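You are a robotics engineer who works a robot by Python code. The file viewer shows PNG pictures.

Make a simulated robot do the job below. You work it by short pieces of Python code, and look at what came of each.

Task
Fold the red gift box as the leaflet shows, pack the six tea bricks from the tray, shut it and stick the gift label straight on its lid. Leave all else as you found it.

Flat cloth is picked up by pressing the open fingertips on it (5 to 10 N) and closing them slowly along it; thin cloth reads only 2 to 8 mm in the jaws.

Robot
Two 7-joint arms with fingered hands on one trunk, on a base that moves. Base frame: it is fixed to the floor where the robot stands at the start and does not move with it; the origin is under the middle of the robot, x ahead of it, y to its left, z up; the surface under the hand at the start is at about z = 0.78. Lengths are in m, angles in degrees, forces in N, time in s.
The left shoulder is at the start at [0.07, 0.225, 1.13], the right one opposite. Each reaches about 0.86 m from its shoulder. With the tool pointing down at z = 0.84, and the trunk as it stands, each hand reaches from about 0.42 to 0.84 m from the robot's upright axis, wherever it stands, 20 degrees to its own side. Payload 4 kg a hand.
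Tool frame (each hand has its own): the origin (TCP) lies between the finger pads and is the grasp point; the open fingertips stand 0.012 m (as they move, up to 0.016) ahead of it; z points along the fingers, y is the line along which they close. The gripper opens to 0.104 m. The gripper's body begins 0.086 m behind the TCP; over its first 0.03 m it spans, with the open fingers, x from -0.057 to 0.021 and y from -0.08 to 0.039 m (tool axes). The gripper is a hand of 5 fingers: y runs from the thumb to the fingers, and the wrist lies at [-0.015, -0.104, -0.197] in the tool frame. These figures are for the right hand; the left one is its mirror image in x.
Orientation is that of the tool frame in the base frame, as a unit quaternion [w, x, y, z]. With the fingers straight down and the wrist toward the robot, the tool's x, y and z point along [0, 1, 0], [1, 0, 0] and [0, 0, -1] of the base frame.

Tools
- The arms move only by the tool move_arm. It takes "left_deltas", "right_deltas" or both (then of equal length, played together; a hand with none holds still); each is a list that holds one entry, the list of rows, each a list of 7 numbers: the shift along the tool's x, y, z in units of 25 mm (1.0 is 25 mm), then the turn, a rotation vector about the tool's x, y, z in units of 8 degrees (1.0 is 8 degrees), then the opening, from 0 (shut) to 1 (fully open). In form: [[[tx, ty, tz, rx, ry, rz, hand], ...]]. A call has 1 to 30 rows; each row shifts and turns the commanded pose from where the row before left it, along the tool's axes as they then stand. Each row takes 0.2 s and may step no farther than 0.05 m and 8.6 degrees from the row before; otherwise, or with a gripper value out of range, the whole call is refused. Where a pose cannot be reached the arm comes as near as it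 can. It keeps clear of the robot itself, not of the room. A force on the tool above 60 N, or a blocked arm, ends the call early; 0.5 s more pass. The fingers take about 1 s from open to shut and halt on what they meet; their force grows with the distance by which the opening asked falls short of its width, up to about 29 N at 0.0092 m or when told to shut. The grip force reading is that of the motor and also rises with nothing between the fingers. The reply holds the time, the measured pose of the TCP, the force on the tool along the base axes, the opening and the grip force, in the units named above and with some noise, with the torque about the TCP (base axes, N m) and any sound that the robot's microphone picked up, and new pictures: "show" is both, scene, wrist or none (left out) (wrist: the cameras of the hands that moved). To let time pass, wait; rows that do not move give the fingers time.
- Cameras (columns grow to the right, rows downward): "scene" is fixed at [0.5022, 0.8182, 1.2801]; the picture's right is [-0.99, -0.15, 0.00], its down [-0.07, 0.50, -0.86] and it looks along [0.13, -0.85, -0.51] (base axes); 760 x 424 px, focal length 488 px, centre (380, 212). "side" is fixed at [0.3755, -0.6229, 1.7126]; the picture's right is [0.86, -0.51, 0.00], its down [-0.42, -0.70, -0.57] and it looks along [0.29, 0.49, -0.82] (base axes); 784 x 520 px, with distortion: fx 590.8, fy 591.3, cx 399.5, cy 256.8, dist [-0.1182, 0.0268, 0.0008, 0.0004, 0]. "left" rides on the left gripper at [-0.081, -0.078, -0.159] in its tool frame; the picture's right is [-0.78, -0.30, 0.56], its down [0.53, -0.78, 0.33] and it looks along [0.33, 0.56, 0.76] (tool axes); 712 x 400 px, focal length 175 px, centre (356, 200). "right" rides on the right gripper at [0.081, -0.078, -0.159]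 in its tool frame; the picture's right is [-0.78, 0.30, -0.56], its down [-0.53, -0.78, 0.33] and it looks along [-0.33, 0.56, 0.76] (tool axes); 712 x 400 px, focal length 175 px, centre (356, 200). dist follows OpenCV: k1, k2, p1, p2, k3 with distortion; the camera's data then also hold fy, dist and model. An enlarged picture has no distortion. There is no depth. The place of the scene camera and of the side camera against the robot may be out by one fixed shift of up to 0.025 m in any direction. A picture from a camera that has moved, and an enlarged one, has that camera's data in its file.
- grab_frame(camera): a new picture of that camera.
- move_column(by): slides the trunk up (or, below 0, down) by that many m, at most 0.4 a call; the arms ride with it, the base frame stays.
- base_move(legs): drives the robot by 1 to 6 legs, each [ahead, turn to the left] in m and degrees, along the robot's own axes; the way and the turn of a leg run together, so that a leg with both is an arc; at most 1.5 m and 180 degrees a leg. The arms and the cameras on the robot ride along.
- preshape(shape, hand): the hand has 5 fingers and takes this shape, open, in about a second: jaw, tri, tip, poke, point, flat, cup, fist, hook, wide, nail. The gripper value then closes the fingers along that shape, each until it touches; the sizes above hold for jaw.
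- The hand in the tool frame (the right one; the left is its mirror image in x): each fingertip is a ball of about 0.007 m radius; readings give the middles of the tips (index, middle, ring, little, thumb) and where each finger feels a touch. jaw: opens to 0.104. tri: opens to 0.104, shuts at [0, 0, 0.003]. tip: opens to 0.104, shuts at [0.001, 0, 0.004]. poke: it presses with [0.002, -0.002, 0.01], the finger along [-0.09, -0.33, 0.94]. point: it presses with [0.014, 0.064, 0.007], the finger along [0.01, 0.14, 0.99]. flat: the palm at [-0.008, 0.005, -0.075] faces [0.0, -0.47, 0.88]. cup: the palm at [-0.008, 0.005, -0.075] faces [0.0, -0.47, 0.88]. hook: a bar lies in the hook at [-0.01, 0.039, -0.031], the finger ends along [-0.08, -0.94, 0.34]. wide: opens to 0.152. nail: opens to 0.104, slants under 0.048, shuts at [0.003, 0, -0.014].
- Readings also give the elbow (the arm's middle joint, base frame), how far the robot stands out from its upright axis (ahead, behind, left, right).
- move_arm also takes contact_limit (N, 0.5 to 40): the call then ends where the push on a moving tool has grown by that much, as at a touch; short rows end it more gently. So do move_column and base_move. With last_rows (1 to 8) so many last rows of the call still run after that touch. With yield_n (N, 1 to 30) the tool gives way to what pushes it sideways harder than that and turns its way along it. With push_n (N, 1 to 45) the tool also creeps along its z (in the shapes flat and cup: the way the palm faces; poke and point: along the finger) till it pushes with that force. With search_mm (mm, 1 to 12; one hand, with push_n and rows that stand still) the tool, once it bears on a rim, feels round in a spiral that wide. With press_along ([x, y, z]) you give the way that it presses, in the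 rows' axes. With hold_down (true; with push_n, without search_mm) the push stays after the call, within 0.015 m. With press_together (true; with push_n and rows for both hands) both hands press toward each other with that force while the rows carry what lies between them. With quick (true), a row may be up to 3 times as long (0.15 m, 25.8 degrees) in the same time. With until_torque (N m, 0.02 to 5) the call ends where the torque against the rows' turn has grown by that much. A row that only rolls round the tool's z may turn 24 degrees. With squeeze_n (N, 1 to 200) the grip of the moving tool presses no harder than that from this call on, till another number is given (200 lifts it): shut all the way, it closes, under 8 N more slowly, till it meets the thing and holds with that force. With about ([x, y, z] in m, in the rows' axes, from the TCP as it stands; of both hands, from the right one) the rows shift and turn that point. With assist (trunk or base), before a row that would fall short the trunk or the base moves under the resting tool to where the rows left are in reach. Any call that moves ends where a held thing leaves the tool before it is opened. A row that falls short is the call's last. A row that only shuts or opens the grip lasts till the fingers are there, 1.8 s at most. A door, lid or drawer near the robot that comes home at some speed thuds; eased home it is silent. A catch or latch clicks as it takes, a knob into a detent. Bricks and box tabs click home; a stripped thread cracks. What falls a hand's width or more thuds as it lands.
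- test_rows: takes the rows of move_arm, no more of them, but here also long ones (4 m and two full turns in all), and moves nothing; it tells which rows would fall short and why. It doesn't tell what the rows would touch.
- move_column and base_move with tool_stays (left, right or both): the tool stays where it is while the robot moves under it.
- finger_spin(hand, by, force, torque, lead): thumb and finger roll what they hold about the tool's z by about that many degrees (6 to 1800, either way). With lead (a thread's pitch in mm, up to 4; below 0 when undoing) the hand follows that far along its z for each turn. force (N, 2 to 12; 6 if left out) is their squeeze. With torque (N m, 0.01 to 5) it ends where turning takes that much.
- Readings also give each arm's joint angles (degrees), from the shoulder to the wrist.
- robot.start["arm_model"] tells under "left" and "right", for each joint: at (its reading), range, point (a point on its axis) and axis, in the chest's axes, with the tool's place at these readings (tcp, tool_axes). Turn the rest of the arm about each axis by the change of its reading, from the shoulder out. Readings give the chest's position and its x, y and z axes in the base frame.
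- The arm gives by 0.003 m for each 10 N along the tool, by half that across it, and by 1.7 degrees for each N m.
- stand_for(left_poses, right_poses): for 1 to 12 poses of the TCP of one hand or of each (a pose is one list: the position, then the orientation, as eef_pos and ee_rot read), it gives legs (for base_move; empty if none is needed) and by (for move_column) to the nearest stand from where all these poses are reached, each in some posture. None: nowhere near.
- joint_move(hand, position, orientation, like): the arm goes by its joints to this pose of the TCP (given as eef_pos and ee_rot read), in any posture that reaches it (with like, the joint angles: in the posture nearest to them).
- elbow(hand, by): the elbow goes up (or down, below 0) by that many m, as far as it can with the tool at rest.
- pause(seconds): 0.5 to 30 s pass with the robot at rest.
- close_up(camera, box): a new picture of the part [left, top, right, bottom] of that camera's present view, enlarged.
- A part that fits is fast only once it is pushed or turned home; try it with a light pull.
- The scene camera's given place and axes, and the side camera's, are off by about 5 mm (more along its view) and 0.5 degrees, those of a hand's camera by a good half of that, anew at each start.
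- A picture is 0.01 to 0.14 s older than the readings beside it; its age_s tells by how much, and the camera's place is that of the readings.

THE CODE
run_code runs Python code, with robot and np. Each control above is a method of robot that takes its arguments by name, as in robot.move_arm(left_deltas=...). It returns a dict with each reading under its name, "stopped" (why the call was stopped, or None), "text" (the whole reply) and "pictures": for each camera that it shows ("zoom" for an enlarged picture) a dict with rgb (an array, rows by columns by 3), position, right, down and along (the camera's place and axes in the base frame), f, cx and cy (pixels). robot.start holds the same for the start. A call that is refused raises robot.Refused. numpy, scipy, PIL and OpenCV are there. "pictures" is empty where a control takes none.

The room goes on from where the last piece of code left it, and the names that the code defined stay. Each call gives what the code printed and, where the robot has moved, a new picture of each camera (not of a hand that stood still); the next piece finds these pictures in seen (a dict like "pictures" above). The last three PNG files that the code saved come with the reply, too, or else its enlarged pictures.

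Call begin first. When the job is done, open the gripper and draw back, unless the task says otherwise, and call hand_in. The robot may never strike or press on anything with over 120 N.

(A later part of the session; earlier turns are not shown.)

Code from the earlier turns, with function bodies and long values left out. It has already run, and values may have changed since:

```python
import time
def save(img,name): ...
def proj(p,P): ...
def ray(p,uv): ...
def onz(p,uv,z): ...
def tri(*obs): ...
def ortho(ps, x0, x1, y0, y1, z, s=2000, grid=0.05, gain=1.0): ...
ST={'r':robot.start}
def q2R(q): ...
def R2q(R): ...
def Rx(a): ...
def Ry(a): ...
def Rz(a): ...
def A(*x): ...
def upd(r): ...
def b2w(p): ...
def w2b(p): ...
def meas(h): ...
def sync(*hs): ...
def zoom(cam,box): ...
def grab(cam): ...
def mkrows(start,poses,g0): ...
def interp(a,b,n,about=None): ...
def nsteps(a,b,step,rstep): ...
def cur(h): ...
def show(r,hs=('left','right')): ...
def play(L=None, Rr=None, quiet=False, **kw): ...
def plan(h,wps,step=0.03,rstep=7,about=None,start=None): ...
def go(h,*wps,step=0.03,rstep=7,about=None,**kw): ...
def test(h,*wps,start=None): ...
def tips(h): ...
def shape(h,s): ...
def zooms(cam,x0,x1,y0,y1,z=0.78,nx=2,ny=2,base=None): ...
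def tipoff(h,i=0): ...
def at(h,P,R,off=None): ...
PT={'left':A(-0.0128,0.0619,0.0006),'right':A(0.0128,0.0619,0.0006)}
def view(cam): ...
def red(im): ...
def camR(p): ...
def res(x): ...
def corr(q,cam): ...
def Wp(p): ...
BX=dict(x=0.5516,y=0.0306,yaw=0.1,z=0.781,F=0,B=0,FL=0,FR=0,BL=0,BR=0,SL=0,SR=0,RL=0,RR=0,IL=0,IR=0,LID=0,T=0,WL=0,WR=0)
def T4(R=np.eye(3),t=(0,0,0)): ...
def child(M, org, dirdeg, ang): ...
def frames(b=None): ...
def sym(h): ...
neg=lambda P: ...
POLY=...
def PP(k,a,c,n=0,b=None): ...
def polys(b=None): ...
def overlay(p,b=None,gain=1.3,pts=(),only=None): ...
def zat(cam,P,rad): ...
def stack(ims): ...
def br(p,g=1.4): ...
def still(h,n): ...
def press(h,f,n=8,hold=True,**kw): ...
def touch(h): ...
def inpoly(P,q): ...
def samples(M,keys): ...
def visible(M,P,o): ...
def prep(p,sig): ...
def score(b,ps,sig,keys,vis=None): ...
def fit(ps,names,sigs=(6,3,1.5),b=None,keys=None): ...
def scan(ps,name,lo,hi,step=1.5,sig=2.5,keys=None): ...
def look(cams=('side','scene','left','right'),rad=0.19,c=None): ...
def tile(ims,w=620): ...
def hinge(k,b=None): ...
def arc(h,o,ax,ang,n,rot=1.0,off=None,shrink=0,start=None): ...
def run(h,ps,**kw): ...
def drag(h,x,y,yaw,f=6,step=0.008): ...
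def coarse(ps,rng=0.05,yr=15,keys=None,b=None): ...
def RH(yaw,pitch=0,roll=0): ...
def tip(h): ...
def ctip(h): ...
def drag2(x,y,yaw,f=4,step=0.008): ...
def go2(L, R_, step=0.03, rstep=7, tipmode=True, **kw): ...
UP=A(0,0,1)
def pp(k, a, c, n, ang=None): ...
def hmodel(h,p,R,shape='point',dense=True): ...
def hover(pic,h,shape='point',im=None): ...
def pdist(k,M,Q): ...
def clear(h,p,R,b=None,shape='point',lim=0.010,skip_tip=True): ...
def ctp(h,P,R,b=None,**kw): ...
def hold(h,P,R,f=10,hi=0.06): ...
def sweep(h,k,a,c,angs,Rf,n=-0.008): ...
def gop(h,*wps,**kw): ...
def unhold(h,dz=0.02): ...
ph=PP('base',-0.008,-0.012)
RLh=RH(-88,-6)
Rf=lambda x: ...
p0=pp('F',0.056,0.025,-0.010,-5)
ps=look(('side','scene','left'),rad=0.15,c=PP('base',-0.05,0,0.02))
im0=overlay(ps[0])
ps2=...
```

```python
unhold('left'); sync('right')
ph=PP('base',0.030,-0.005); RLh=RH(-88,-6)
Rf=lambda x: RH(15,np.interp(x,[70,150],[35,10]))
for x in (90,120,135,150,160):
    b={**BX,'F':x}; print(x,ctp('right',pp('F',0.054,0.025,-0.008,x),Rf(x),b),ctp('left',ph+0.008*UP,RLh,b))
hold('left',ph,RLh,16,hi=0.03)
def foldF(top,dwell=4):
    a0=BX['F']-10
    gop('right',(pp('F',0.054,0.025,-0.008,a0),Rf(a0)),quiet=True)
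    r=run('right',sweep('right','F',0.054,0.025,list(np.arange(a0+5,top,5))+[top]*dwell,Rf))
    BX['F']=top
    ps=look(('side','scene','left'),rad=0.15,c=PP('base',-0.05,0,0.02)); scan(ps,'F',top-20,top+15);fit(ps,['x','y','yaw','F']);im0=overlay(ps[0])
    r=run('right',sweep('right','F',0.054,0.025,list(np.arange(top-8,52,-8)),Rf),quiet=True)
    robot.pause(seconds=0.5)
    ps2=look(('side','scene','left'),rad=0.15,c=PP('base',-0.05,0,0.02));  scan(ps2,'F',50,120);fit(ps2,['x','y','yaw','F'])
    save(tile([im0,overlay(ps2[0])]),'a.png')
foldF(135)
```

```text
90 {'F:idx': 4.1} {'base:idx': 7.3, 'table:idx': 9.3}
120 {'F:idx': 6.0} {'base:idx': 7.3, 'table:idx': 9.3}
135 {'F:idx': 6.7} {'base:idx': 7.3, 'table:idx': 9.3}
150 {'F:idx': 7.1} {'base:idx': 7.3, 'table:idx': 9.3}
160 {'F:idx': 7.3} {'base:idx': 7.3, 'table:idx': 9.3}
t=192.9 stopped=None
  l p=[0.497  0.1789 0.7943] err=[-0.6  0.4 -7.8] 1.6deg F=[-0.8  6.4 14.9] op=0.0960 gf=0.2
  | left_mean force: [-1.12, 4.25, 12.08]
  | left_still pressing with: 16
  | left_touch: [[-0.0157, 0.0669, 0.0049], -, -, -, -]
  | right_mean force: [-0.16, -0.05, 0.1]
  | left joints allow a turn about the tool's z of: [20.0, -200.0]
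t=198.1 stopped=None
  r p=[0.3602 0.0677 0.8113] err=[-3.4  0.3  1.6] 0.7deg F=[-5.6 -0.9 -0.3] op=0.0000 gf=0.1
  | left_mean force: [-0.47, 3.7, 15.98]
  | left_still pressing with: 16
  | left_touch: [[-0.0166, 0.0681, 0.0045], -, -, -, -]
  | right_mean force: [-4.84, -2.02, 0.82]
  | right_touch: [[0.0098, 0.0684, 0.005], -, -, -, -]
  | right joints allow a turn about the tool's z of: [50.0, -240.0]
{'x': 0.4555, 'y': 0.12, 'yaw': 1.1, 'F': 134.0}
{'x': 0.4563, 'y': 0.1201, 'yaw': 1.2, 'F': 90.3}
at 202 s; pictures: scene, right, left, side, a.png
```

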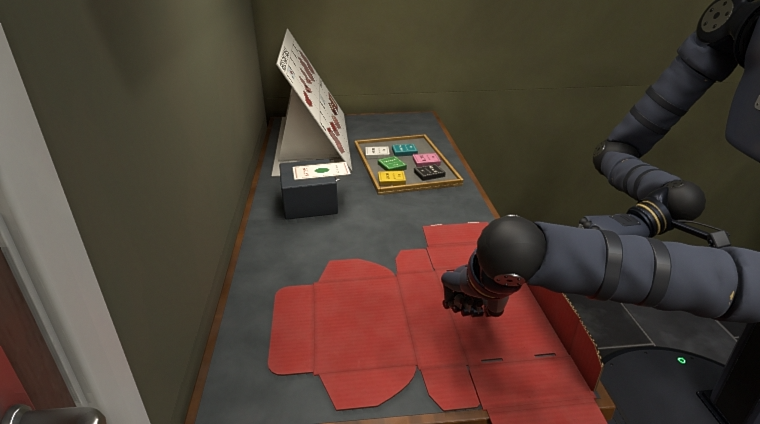

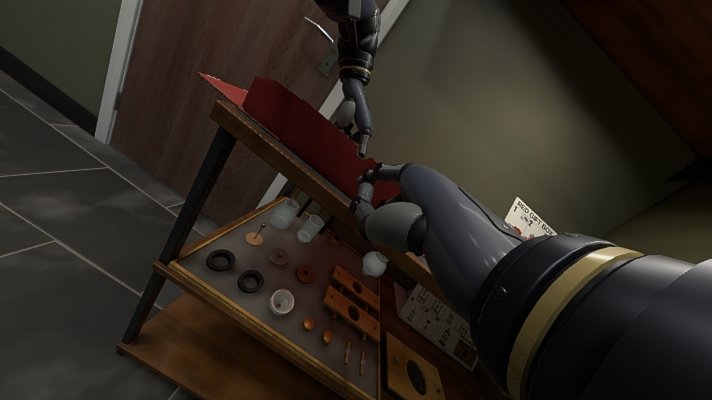

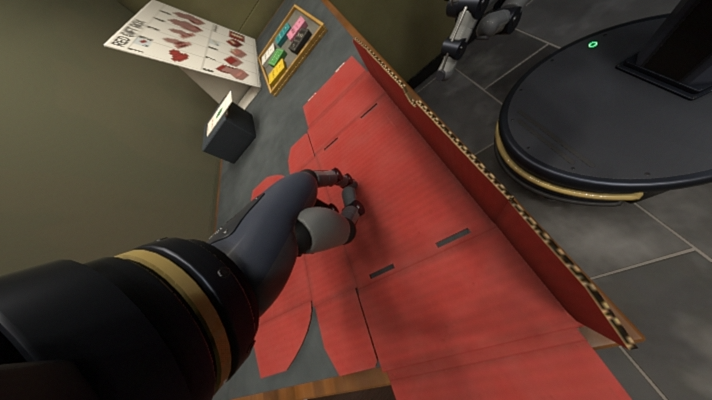

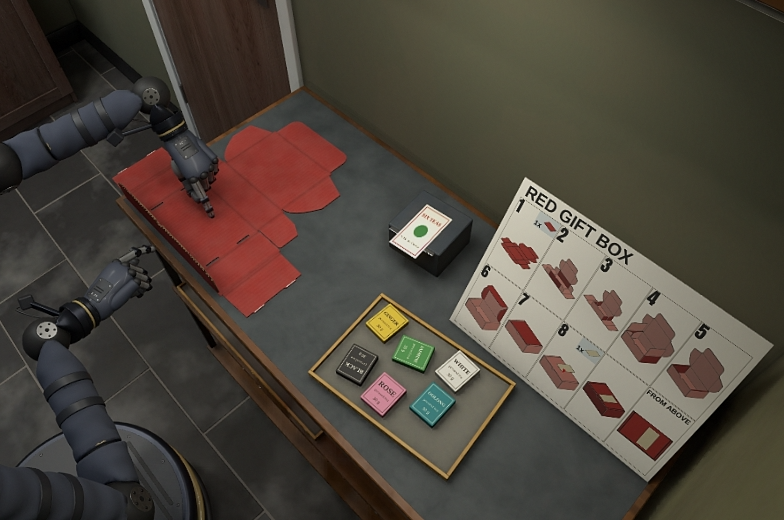

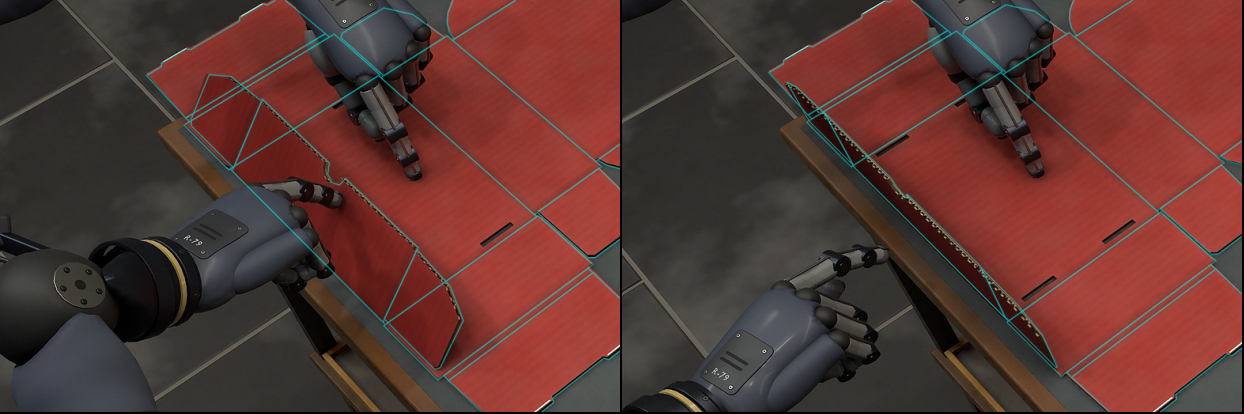

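```python
def mind(h,p,R,b,shape='point',excl=0.016):
    H=hmodel(h,p,R,shape);M=frames(b);tp=p+R@PT[h]
    m=~((H[:,4]==0)&(np.linalg.norm(H[:,:3]-tp,axis=1)<excl));H=H[m]
    d=min((pdist(k,M,H[:,:3])-H[:,3]).min() for k in POLY)
    dx=np.maximum(0.365-H[:,0],0);dy=np.maximum(H[:,1]-0.306,0);dz=np.maximum(np.maximum(H[:,2]-0.78,0.75-H[:,2]),0)
    return min(d,(np.sqrt(dx**2+dy**2+dz**2)-H[:,3]).min())
def fdir(R): return R@A(0,0.14,0.99)
b135={**BX,'y':0.185,'yaw':0,'B':137}
t0=time.time();res_=[]
for a in (-0.05,-0.04,-0.03):
  for c in (-0.06,-0.08,-0.095):
    best=[]
    for yaw in (70,80,90,100,110):
      for pitch in (0,15,30):
        for roll in (-30,-15,0,15):
            R=RH(yaw,pitch,roll);P=PP('base',a,c,0.008,b135)
            best.append((round(mind('right',at('right',P,R,PT['right']),R,b135,excl=0.03)*1000,1),yaw,pitch,roll))
    best.sort(reverse=True);print(a,c,[tuple(map(float,x)) for x in best[:4]])
print(time.time()-t0)
```

```text
-0.05 -0.06 [(-8.9, 80.0, 30.0, 15.0), (-9.7, 70.0, 15.0, -15.0), (-9.9, 70.0, 15.0, -30.0), (-10.0, 80.0, 30.0, -30.0)]
-0.05 -0.08 [(-5.1, 90.0, 30.0, 0.0), (-6.0, 100.0, 30.0, 0.0), (-7.2, 100.0, 30.0, -15.0), (-8.2, 80.0, 30.0, 15.0)]
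-0.05 -0.095 [(-5.1, 100.0, 30.0, 0.0), (-5.1, 90.0, 30.0, 0.0), (-7.2, 110.0, 30.0, -15.0), (-7.2, 100.0, 30.0, -15.0)]
-0.04 -0.06 [(-7.6, 80.0, 30.0, 0.0), (-8.2, 70.0, 30.0, 15.0), (-9.6, 70.0, 15.0, -30.0), (-10.1, 90.0, 30.0, -15.0)]
-0.04 -0.08 [(-5.1, 90.0, 30.0, 0.0), (-5.1, 80.0, 30.0, 0.0), (-7.2, 100.0, 30.0, -15.0), (-7.2, 90.0, 30.0, -15.0)]
-0.04 -0.095 [(-5.1, 90.0, 30.0, 0.0), (-5.1, 80.0, 30.0, 0.0), (-6.9, 70.0, 15.0, 15.0), (-7.2, 100.0, 30.0, -15.0)]
-0.03 -0.06 [(-8.2, 70.0, 30.0, 15.0), (-9.7, 90.0, 30.0, 0.0), (-9.9, 90.0, 30.0, -15.0), (-10.2, 100.0, 0.0, 15.0)]
-0.03 -0.08 [(-5.1, 80.0, 30.0, 0.0), (-7.2, 90.0, 30.0, -15.0), (-7.2, 80.0, 30.0, -15.0), (-7.9, 100.0, 30.0, -15.0)]
-0.03 -0.095 [(-5.1, 80.0, 30.0, 0.0), (-5.1, 70.0, 30.0, 0.0), (-6.4, 90.0, 30.0, 0.0), (-7.2, 100.0, 30.0, -15.0)]
5.384166717529297
at 202 s; pictures: none, as the robot has not moved
```

```python
unhold('left',0.03); gop('left',(ctip('left')+0.10*UP,),(A(0.46,0.38,0.96),RH(-50,0)),quiet=True)
sync('right'); gop('right',(A(0.33,0.04,0.93),RH(20,10)),(A(0.46,-0.05,0.93),RH(40,0)),quiet=True)
r=upd(robot.base_move(legs=[[0.11,0]])); sync(); print(r['robot x, y, heading'],tip('left'),tip('right'))
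pr=PP('base',0.088,-0.187); RRh=RH(40,0)
print(ctp('right',pr+0.006*UP,RRh))
gop('right',(pr+0.10*UP,RRh),(pr+0.012*UP,),quiet=True); press('right',2,hold=False); print(tip('right'),pr)
gop('right',(ctip('right')+A(0.003,0.072,0),),step=0.005,push_n=2); print(tip('right'))
BX['y']+=0.063
ps=look(('side','scene'),rad=0.24); coarse(ps,0.02,6); fit(ps,['x','y','yaw'])
save(tile([overlay(p) for p in ps]),'a.png')
```

```text
[-0.0266, -0.0053, 13.6] [0.5693 0.378  0.9616] [ 0.5679 -0.0505  0.9301]
{'table:idx': 7.2}
t=214.9 stopped=None
  r p=[ 0.5091 -0.1128  0.7897] err=[ 0.   1.8 -3.9] 0.2deg F=[-0.7 -0.1 -0.4] op=0.0959 gf=0.0
  | left_mean force: [-0.14, -0.14, -0.06]
  | right_mean force: [0.17, -0.01, -0.15]
  | right joints allow a turn about the tool's z of: [100.0, -180.0]
[ 0.5478 -0.0636  0.7902] [ 0.5482 -0.065   0.781 ]
t=218.4 stopped=None
  r p=[ 0.5119 -0.0446  0.7868] err=[-0.2 -3.8 -2.9] 0.4deg F=[ 0.3 -0.6  1.9] op=0.0001 gf=0.1
  | right_touch: [[0.0152, 0.0633, 0.0052], -, -, -, -]
  | right joints allow a turn about the tool's z of: [90.0, -170.0]
[0.5514 0.0066 0.786 ]
{'x': 0.4513, 'y': 0.1832, 'yaw': 3.6}
at 218 s; pictures: scene, right, left, side, a.png
```

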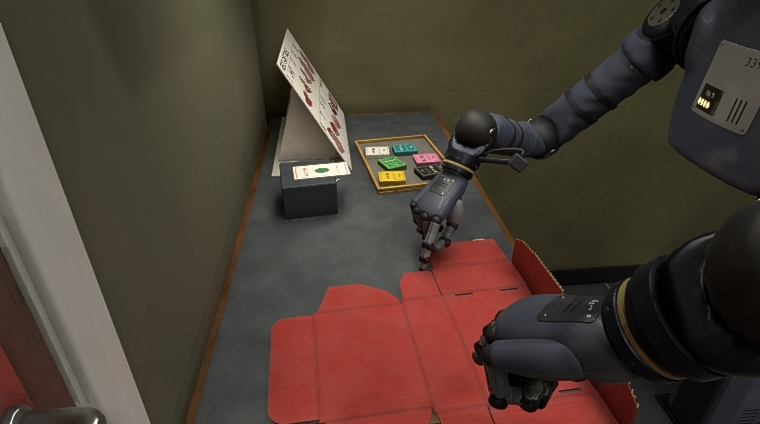

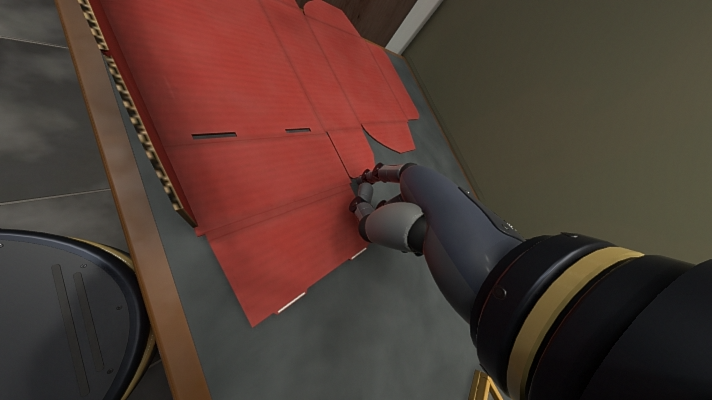

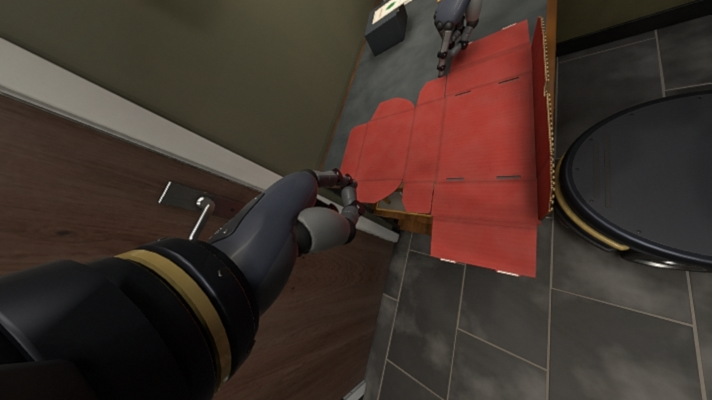

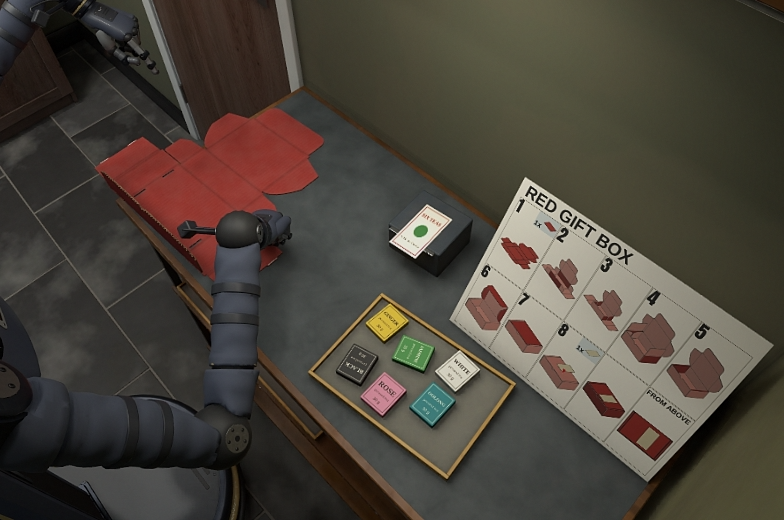

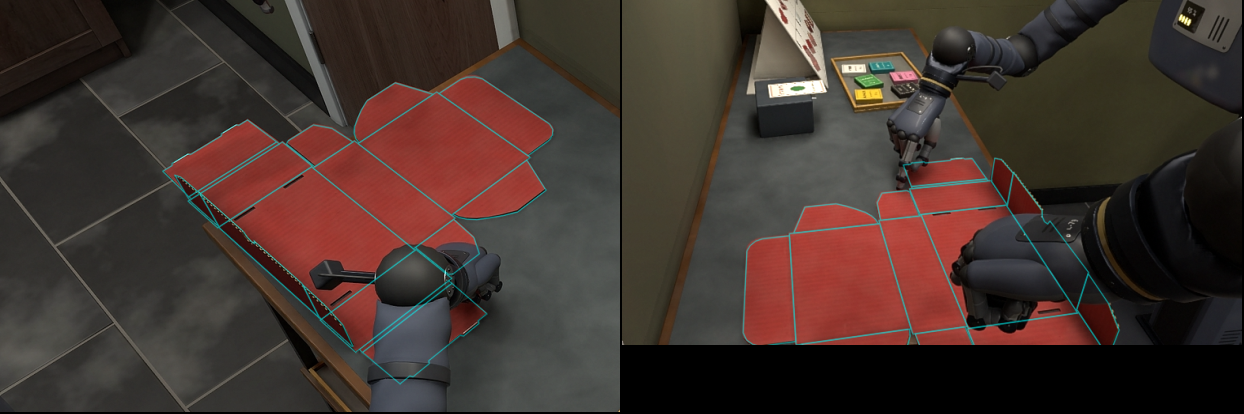

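```python
unhold('right',0.03); sync()
for bb in ({**BX,'B':90,'LID':20},{**BX,'B':105,'LID':20}):
  for a,c in ((0.0,-0.02),(-0.015,-0.02),(-0.03,-0.04),(-0.015,-0.08)):
    best=[]
    for yaw in (45,55,65,75,85):
      for pitch in (-6,5,15):
            R=RH(yaw,pitch,0);P=PP('base',a,c,0.008,bb)
            best.append((round(mind('right',at('right',P,R,PT['right']),R,bb,excl=0.04)*1000,1),yaw,pitch))
    best.sort(reverse=True);print(bb['B'],a,c,[tuple(map(float,x)) for x in best[:5]])
RfL=lambda x: RH(np.interp(x,[0,90],[-75,-108]),np.interp(x,[0,90],[72,55]))
def wingpt(x,n=-0.008): return PP('WL',0.030,-0.078,n,b={**BX,'B':x})
for x in (-5,10,30,60,90,110):
    print(x,wingpt(x),ctp('left',wingpt(x),RfL(x),{**BX,'B':x}))
W=[(at('left',wingpt(-8)+A(-0.02,0.07,0.12),RfL(0),PT['left']),RfL(0)),(at('left',wingpt(-8)+A(-0.02,0.07,0),RfL(0),PT['left']),RfL(0))]+[(at('left',wingpt(x),RfL(x),PT['left']),RfL(x)) for x in (-8,30,60,90,110)]
print(test('left',*W))
```

```text
90 0.0 -0.02 [(12.3, 75.0, 15.0), (12.1, 65.0, 5.0), (8.9, 55.0, -6.0), (6.6, 65.0, -6.0), (6.1, 75.0, 5.0)]
90 -0.015 -0.02 [(12.3, 85.0, 15.0), (12.2, 75.0, 5.0), (11.4, 75.0, -6.0), (9.0, 85.0, 5.0), (8.6, 75.0, 15.0)]
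90 -0.03 -0.04 [(13.2, 85.0, -6.0), (12.5, 85.0, 5.0), (11.5, 85.0, 15.0), (3.1, 75.0, -6.0), (-2.8, 75.0, 5.0)]
90 -0.015 -0.08 [(13.0, 75.0, 5.0), (12.3, 85.0, 15.0), (11.4, 75.0, -6.0), (9.8, 75.0, 15.0), (9.0, 85.0, 5.0)]
105 0.0 -0.02 [(1.1, 65.0, 15.0), (-1.6, 55.0, 5.0), (-5.8, 45.0, -6.0), (-11.4, 65.0, 5.0), (-11.5, 75.0, 15.0)]
105 -0.015 -0.02 [(0.8, 75.0, 15.0), (-2.9, 65.0, 5.0), (-4.5, 55.0, -6.0), (-9.5, 65.0, 15.0), (-10.9, 45.0, 15.0)]
105 -0.03 -0.04 [(1.2, 85.0, 15.0), (-2.8, 75.0, 5.0), (-6.3, 75.0, 15.0), (-8.6, 45.0, 15.0), (-8.7, 65.0, -6.0)]
105 -0.015 -0.08 [(7.6, 75.0, 15.0), (-0.4, 85.0, 15.0), (-1.7, 65.0, 5.0), (-2.9, 55.0, -6.0), (-7.1, 65.0, 15.0)]
-5 [0.66   0.3239 0.7602] {'WL:idx': -5.2}
10 [0.6604 0.324  0.7986] {'WL:idx': -7.2}
30 [0.6457 0.323  0.8475] {'WL:idx': -7.6}
60 [0.5949 0.3199 0.9041] {'WL:idx': -1.9}
90 [0.5228 0.3154 0.9278] {'WL:idx': 1.9}
110 [0.4722 0.3122 0.9217] {'WL:idx': 3.0}
left hand would fall short: row 3, 4, 5, 6, 7, 8, 9, 10 (row 3: the arm is stretched; short by 0.04 m and 17.0 degrees; no clear posture reaches the last pose from here; it does with the base 0.1 m ahead and 0.0 to the left; it does with the tool turned by [20.0, -14.0, 17.0] degrees about the base axes; with assist the robot looks for a place from which the rows are in reach)
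left fingertips at the last pose, as now bent (base frame): [[0.383, 0.415, 0.924], [0.412, 0.5, 0.899], [0.429, 0.505, 0.901], [0.441, 0.507, 0.903], [0.382, 0.456, 0.913]]
at 219 s; pictures: scene, right, side
```

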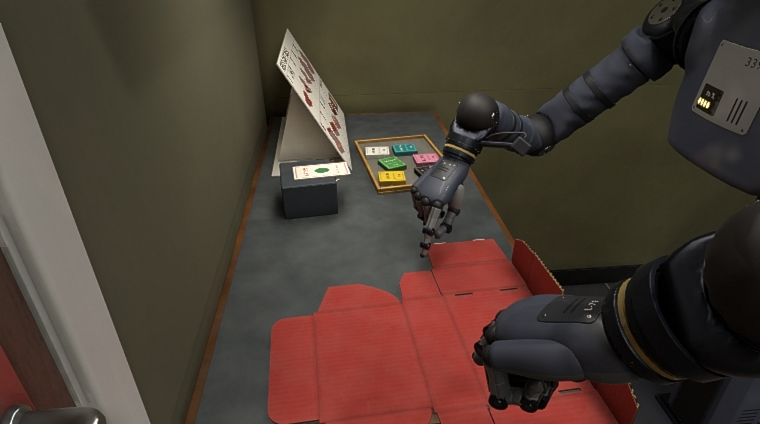

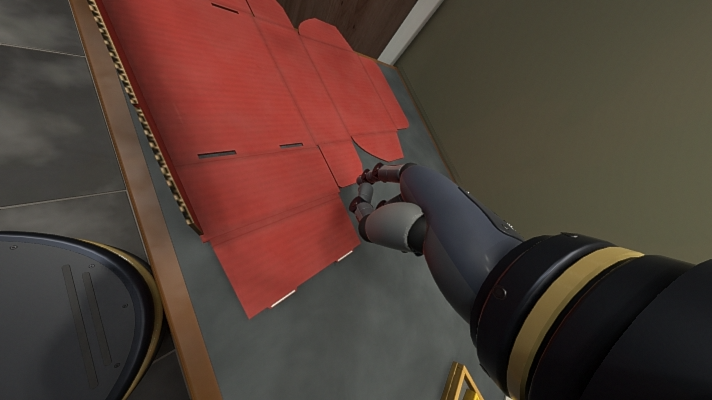

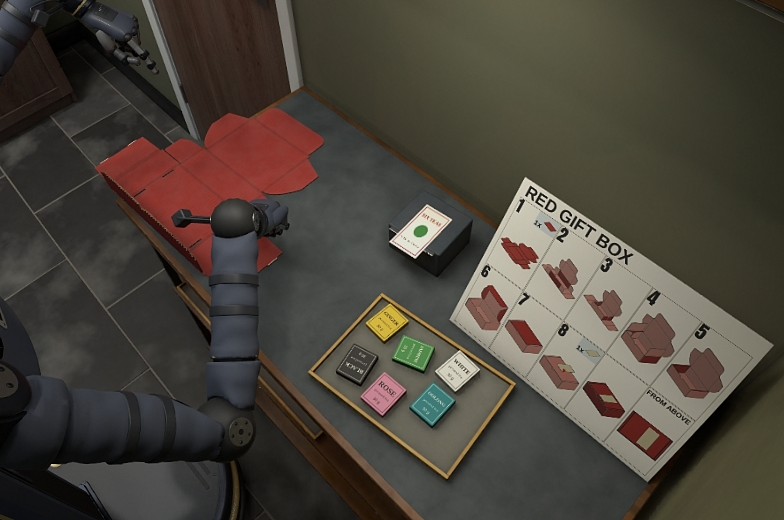

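```python
gop('right',(ctip('right')+0.10*UP,),(A(0.48,-0.08,1.02),RH(50,15)),quiet=True)
gop('left',(A(0.48,0.30,1.02),RH(-55,25)),quiet=True)
r=upd(robot.base_move(legs=[[-0.15,0],[0,27],[0.26,0],[0,-27]])); sync(); print(r['stopped'],r['robot x, y, heading'],b2w([*r['robot x, y, heading'][:2],0]),tip('left'),tip('right'))
r=upd(robot.move_column(by=-0.13)); sync(); print(r['stopped'],r['chest position'],tip('left'),tip('right'),b2w(r['left_elbow']),b2w(r['right_elbow']))
print(test('left',*W))
ph=PP('base',-0.010,-0.04); RRh=RH(72,8)
print(test('right',(at('right',ph+0.008*UP,RRh,PT['right']),RRh)))
ps=look(('side','scene','left','right'),rad=0.24); fit(ps,['x','y','yaw','F'])
save(tile([overlay(p) for p in ps]),'a.png')
```

```text
None [0.0247, 0.121, 13.0] [0.0527 0.1117 0.    ] [0.5617 0.4134 1.0202] [0.5604 0.0371 1.0232]
None [0.0175, 0.1252, 0.9986] [0.5593 0.4127 0.8912] [0.5572 0.0358 0.8931] [0.1886 0.6233 0.838 ] [ 0.3103 -0.2898  0.8001]
left hand would fall short: row 4, 5 (row 4: the arm is stretched; short by 0.038 m and 0.0 degrees; another posture of the arm reaches the last pose; with assist the robot looks for a place from which the rows are in reach)
left fingertips at the last pose, as now bent (base frame): [[0.386, 0.415, 0.922], [0.415, 0.5, 0.898], [0.432, 0.505, 0.899], [0.444, 0.507, 0.902], [0.385, 0.456, 0.912]]
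every row is in reach
right fingertips at the last pose, as now bent (base frame): [[0.4, 0.246, 0.789], [0.417, 0.167, 0.836], [0.432, 0.162, 0.841], [0.444, 0.16, 0.845], [0.393, 0.211, 0.811]]
{'x': 0.4543, 'y': 0.1834, 'yaw': 3.6, 'F': 88.1}
at 231 s; pictures: scene, right, left, side, a.png
```

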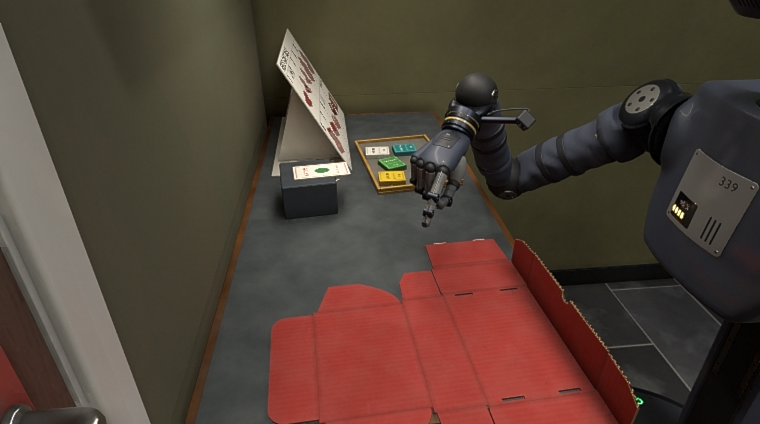

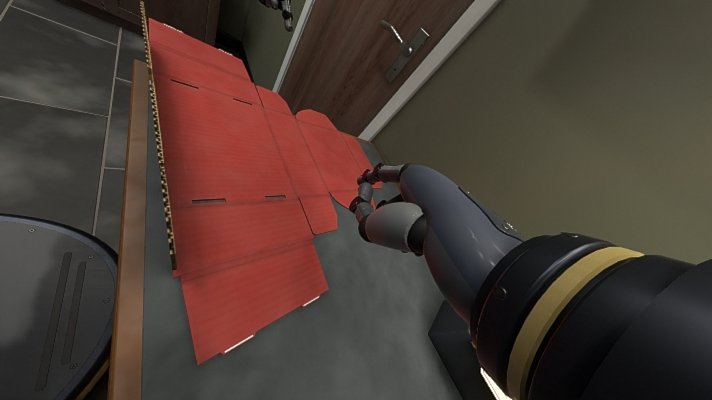

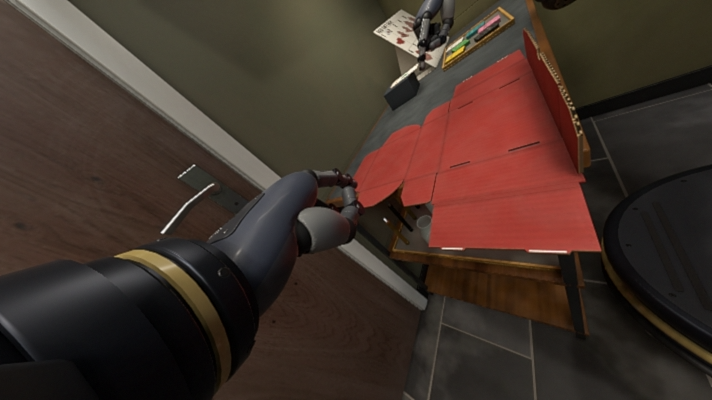

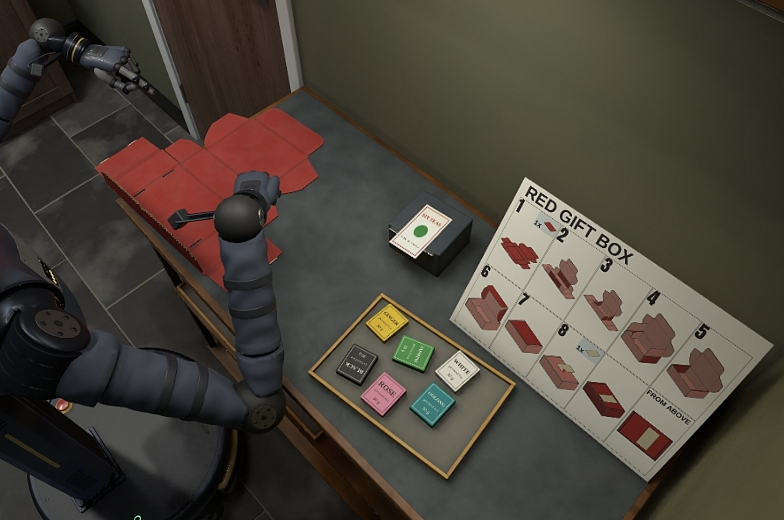

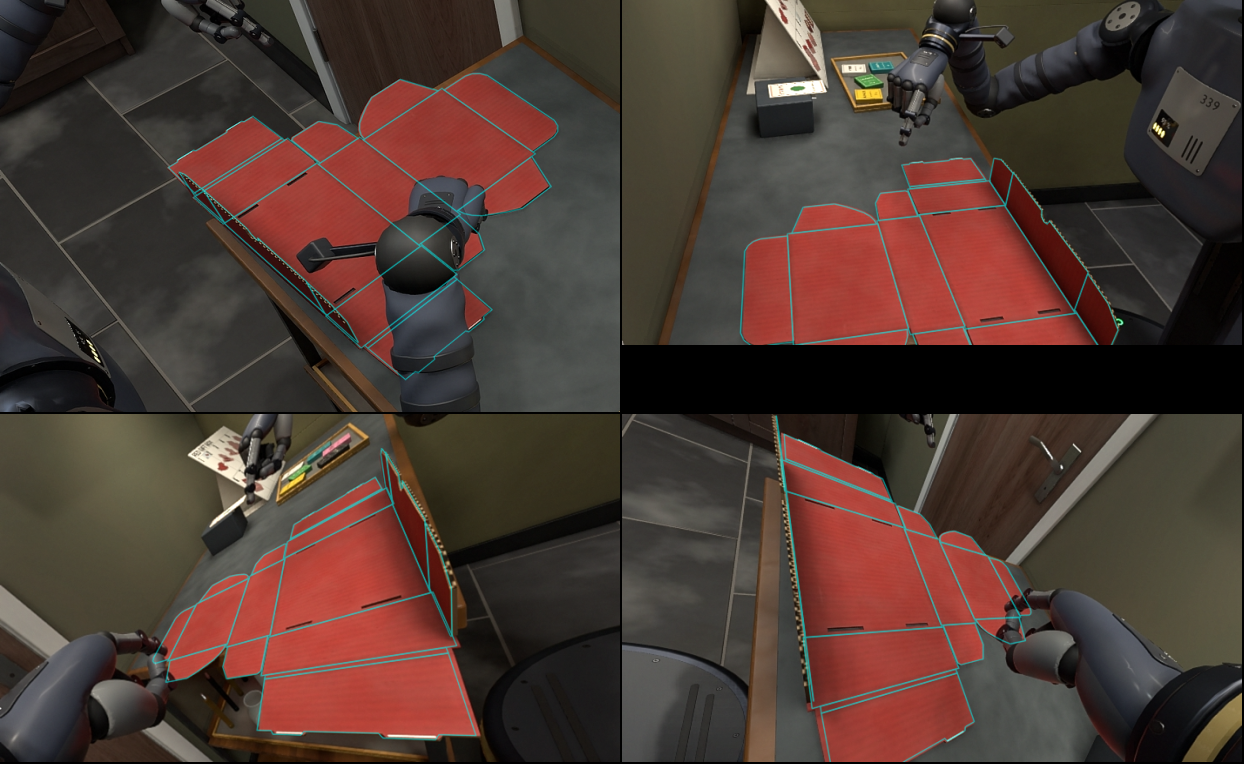

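```python
def elb(): 
    r=ST['r']; print('elbows',b2w(r['left_elbow']).round(3),b2w(r['right_elbow']).round(3))
r=upd(robot.elbow(hand='right',by=0.15)); show(r); elb(); sync()
ps=look(('side','scene'),rad=0.24); fit(ps,['x','y','yaw','F'])
RfL=lambda x: RH(np.interp(x,[0,90],[-66,-105]),np.interp(x,[0,90],[62,50]))
for x in (-8,10,30,60,90,110):
    print(x,wingpt(x),ctp('left',wingpt(x),RfL(x),{**BX,'B':x},lim=0.02))
W=[(at('left',wingpt(-8)+A(-0.02,0.06,0.12),RfL(0),PT['left']),RfL(0)),(at('left',wingpt(-8)+A(-0.02,0.06,0),RfL(0),PT['left']),RfL(0))]+[(at('left',wingpt(x),RfL(x),PT['left']),RfL(x)) for x in (-8,30,60,90,110)]
print(test('left',*W))
for dz in (0.12,0.06,0): print(ctp('left',wingpt(-8)+A(-0.02,0.06,dz),RfL(0),lim=0.03))
```

```text
t=232.3 stopped=stopped (right hand): the arm was blocked (forearm on something outside); the commanded pose is now the measured one
  l p=[0.5405 0.4671 0.865 ] err=[ 2.4 -0.1 -0.1] 0.3deg F=[-0.  -0.2  1.1] op=0.0003 gf=0.0
  r p=[ 0.5183 -0.018   0.8739] err=[-9.2  1.3 -2.6] 0.2deg F=[-0.6 -0.4  0.1] op=0.0001 gf=0.1
  | right hand out of reach, approached as far as the arm can: row 1
  | the right forearm leant on something, up to 40 N
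  | stops so far: 1
  | stopped (right hand): the arm was blocked (forearm on something outside); the commanded pose is now the measured one
elbows [0.185 0.624 0.838] [ 0.305 -0.29   0.797]
{'x': 0.4533, 'y': 0.1833, 'yaw': 3.6, 'F': 87.1}
-8 [0.6606 0.3242 0.7526] {'WL:idx': -9.2, 'table:idx': 17.4}
10 [0.6623 0.3243 0.7986] {'WL:idx': -8.9}
30 [0.6475 0.3234 0.8475] {'WL:idx': -8.9}
60 [0.5968 0.3202 0.9041] {'WL:idx': -6.1}
90 [0.5246 0.3156 0.9278] {'WL:idx': 1.5}
110 [0.474  0.3123 0.9217] {'WL:idx': 2.8}
every row is in reach
left fingertips at the last pose, as now bent (base frame): [[0.385, 0.416, 0.923], [0.41, 0.504, 0.906], [0.427, 0.509, 0.908], [0.439, 0.512, 0.911], [0.382, 0.457, 0.916]]
{}
{}
{}
at 232 s; pictures: scene, right, side, 442_zoom.png, 443_zoom.png
```

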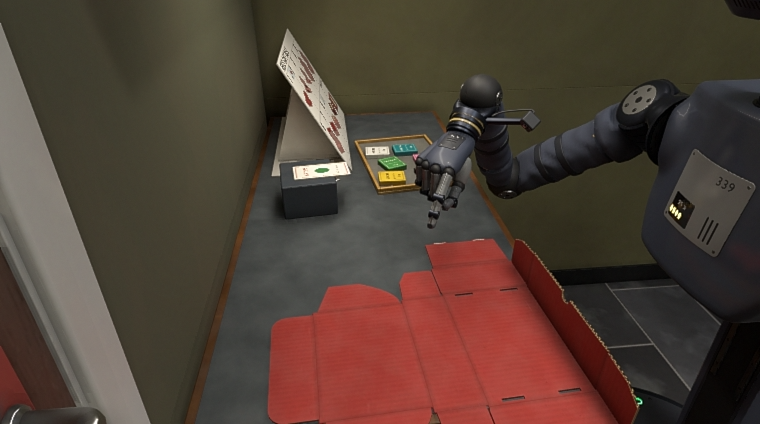

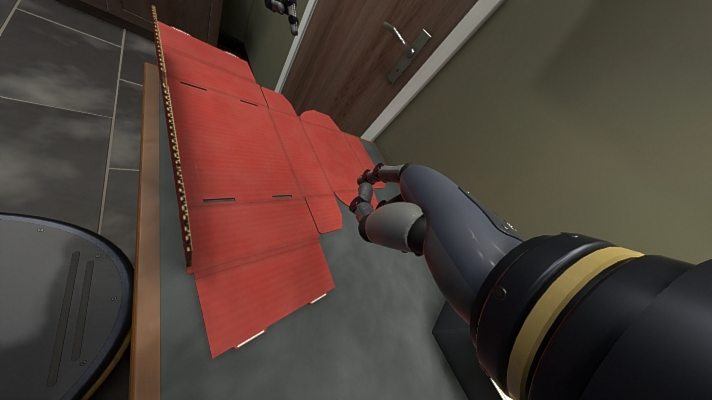

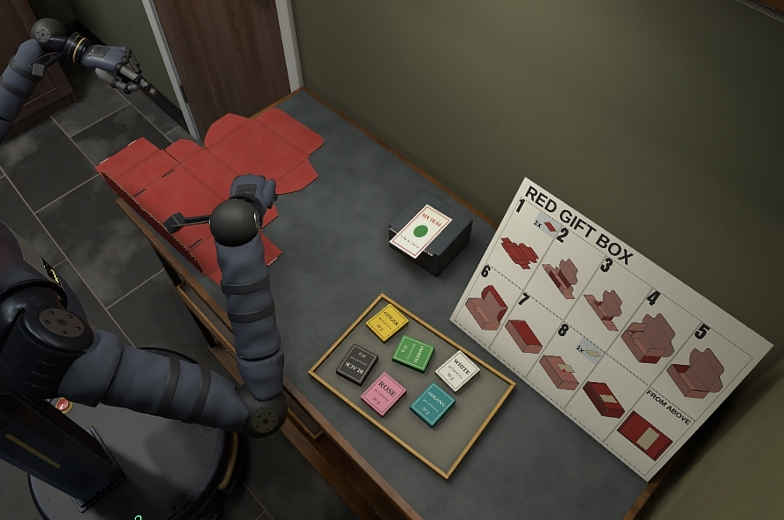

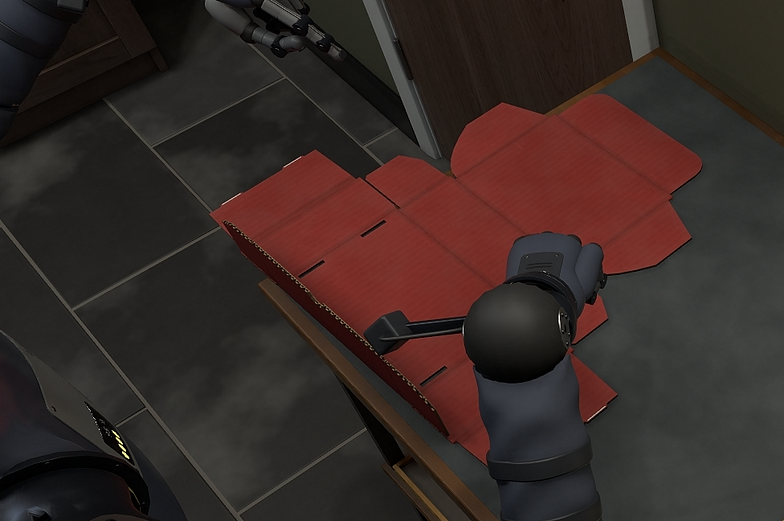

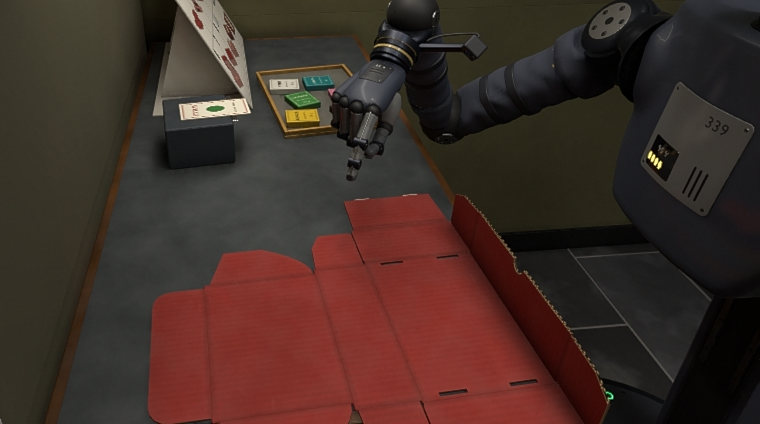

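```python
r=upd(robot.move_column(by=0.13)); sync(); show(r); elb(); print(r['chest position'])
WR={'right':A(-0.015,-0.104,-0.197),'left':A(0.015,-0.104,-0.197)}
def shoulder(h):
    r=ST['r'];Cx=np.array(r['chest axes']);s=1 if h=='left' else -1
    return b2w(np.array(r['chest position'])+0.0698*Cx[0]+s*0.225*Cx[1])
L1,L2=0.330,0.310
def elbow_circle(h,p,R):
    S=shoulder(h);Wr=p+R@WR[h];d=np.linalg.norm(Wr-S);u=(Wr-S)/d;d=min(d,L1+L2-1e-4)
    a=(L1**2-L2**2+d*d)/(2*d);rho=np.sqrt(max(L1**2-a*a,0));dn=A(0,0,-1);dn=dn-u*(dn@u);dn/=np.linalg.norm(dn)
    out=np.cross(u,dn)*(1 if h=='left' else -1)
    return S+a*u,rho,dn,out,Wr,np.linalg.norm(Wr-S)
def swivel(h):
    c,rho,dn,out,_,_=elbow_circle(h,*meas(h));e=b2w(ST['r'][h+'_elbow'])-c;return np.degrees(np.arctan2(e@out,e@dn))
def armclear(h,p,R,sw=None):
    c,rho,dn,out,Wr,d=elbow_circle(h,p,R);sw=np.radians(swivel(h) if sw is None else sw)
    E=c+rho*(dn*np.cos(sw)+out*np.sin(sw));t=np.linspace(0,1,12)[:,None]
    Q=np.vstack([shoulder(h)+(E-shoulder(h))*t,E+(Wr-E)*t]);rad=np.r_[np.full(12,0.06),np.linspace(0.06,0.045,12)]
    dx=np.maximum(0.365-Q[:,0],0);dy=np.maximum(Q[:,1]-0.306,0);dz=np.maximum(Q[:,2]-0.78,0)
    return dict(elbow=E.round(3),table=round(float((np.sqrt(dx**2+dy**2+dz**2)-rad).min()),3),reach=round(float(d),3))
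for h in ('left','right'): print(h,swivel(h),armclear(h,*meas(h)))
print(test('left',*W))
for w in W: print(armclear('left',*w))
p=at('right',ph+0.008*UP,RRh,PT['right'])
for sw in (0,20,40,60): print(sw,armclear('right',p,RRh,sw))
```

```text
t=234.5 stopped=None
  l p=[0.5421 0.4667 0.9943] err=[0. 0. 0.] 0.0deg F=[-0.1 -0.7  0.1] op=0.0003 gf=0.0
  r p=[ 0.5194 -0.018   1.0039] err=[0. 0. 0.] 0.0deg F=[ 0.5 -0.  -0.7] op=0.0001 gf=0.0
  | stops so far: 1
elbows [0.187 0.625 0.968] [ 0.306 -0.292  0.927]
[0.0218, 0.1254, 1.128]
left 47.452825813986315 {'elbow': array([0.187, 0.623, 0.969]), 'table': 0.323, 'reach': 0.433}
right 35.75792744998609 {'elbow': array([ 0.306, -0.292,  0.927]), 'table': 0.099, 'reach': 0.319}
left hand would fall short: row 3, 4, 5 (row 3: the arm is stretched; short by 0.06 m and 0.0 degrees; another posture of the arm reaches the last pose; with assist the robot looks for a place from which the rows are in reach)
left fingertips at the last pose, as now bent (base frame): [[0.384, 0.416, 0.924], [0.409, 0.504, 0.907], [0.425, 0.51, 0.909], [0.437, 0.512, 0.911], [0.381, 0.457, 0.916]]
{'elbow': array([0.283, 0.531, 0.911]), 'table': 0.211, 'reach': 0.609}
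{'elbow': array([0.333, 0.482, 0.916]), 'table': 0.164, 'reach': 0.678}
{'elbow': array([0.346, 0.455, 0.913]), 'table': 0.136, 'reach': 0.669}
{'elbow': array([0.378, 0.467, 0.962]), 'table': 0.181, 'reach': 0.641}
{'elbow': array([0.336, 0.514, 0.945]), 'table': 0.208, 'reach': 0.613}
{'elbow': array([0.309, 0.534, 0.936]), 'table': 0.22, 'reach': 0.577}
{'elbow': array([0.258, 0.549, 0.911]), 'table': 0.224, 'reach': 0.535}
0 {'elbow': array([ 0.152, -0.102,  0.8  ]), 'table': 0.078, 'reach': 0.341}
20 {'elbow': array([ 0.179, -0.191,  0.814]), 'table': 0.076, 'reach': 0.341}
40 {'elbow': array([ 0.218, -0.266,  0.855]), 'table': 0.083, 'reach': 0.341}
60 {'elbow': array([ 0.264, -0.318,  0.918]), 'table': 0.106, 'reach': 0.341}
at 234 s; pictures: scene, right, left, side
```

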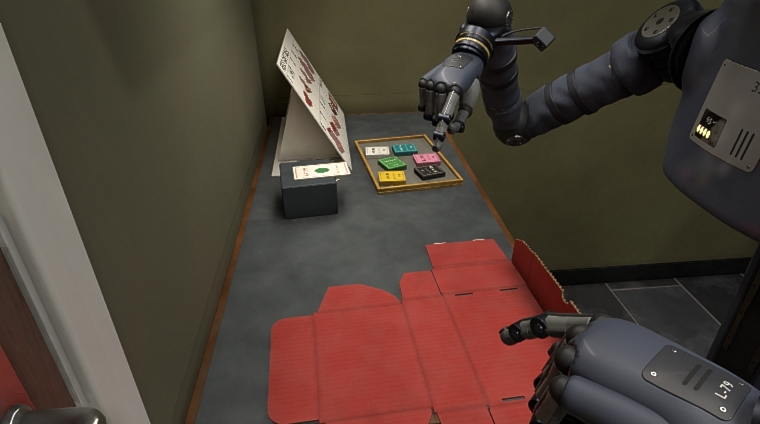

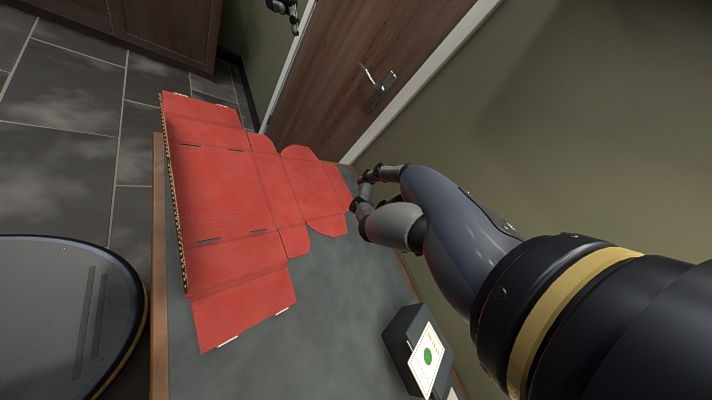

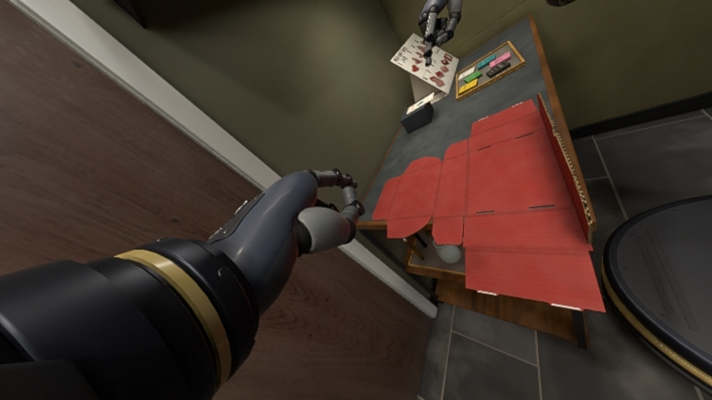

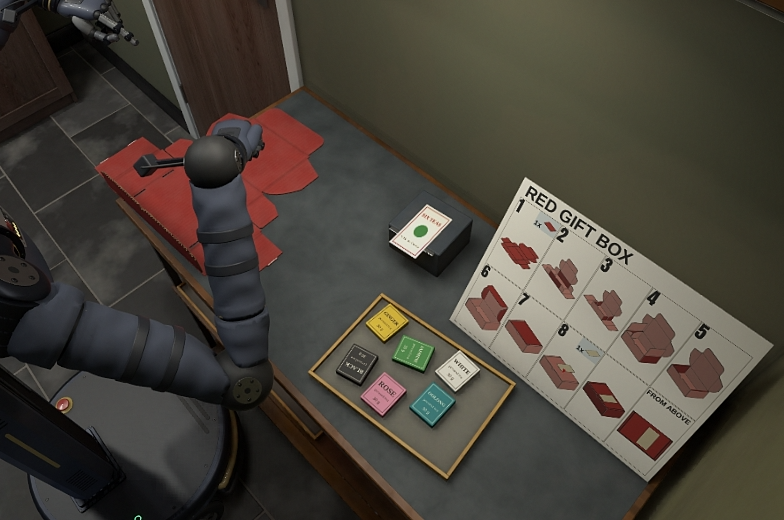

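```python
ph=PP('base',-0.010,-0.04); RRh=RH(72,8)
gop('right',(ph+0.16*UP,RRh),quiet=True); elb(); 
gop('right',(ph+0.03*UP,RRh),quiet=True); elb(); print(swivel('right'),armclear('right',*meas('right')))
r=upd(robot.move_column(by=-0.10,tool_stays='both')); show(r); sync(); elb(); print(r['chest position'],armclear('right',*meas('right')))
print(test('left',*W))
for w in W: print(armclear('left',*w))
```

```text
elbows [0.186 0.623 0.969] [ 0.311 -0.249  0.897]
elbows [0.186 0.624 0.969] [ 0.225 -0.266  0.857]
39.27767381981013 {'elbow': array([ 0.227, -0.264,  0.858]), 'table': 0.087, 'reach': 0.331}
t=239.6 stopped=None
  l p=[0.5406 0.4668 0.9951] err=[-1.4  0.1  0.8] 0.1deg F=[ 0.8  0.3 -0.6] op=0.0003 gf=0.1
  r p=[0.4379 0.0792 0.8045] err=[-1.1 -1.2  1.5] 0.3deg F=[ 0.1 -0.7 -0.7] op=0.0001 gf=0.1
  | stops so far: 1
elbows [0.222 0.639 0.923] [ 0.287 -0.253  0.785]
[0.0224, 0.1249, 1.0286] {'elbow': array([ 0.29 , -0.252,  0.785]), 'table': 0.009, 'reach': 0.301}
every row is in reach
left fingertips at the last pose, as now bent (base frame): [[0.385, 0.416, 0.923], [0.41, 0.504, 0.906], [0.426, 0.51, 0.908], [0.439, 0.513, 0.911], [0.382, 0.458, 0.915]]
{'elbow': array([0.261, 0.556, 0.821]), 'table': 0.197, 'reach': 0.565}
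{'elbow': array([0.295, 0.519, 0.811]), 'table': 0.159, 'reach': 0.62}
{'elbow': array([0.297, 0.502, 0.8  ]), 'table': 0.144, 'reach': 0.61}
{'elbow': array([0.322, 0.524, 0.841]), 'table': 0.162, 'reach': 0.598}
{'elbow': array([0.327, 0.539, 0.862]), 'table': 0.179, 'reach': 0.58}
{'elbow': array([0.315, 0.551, 0.862]), 'table': 0.189, 'reach': 0.55}
{'elbow': array([0.27 , 0.565, 0.836]), 'table': 0.203, 'reach': 0.505}
at 240 s; pictures: scene, right, side
```

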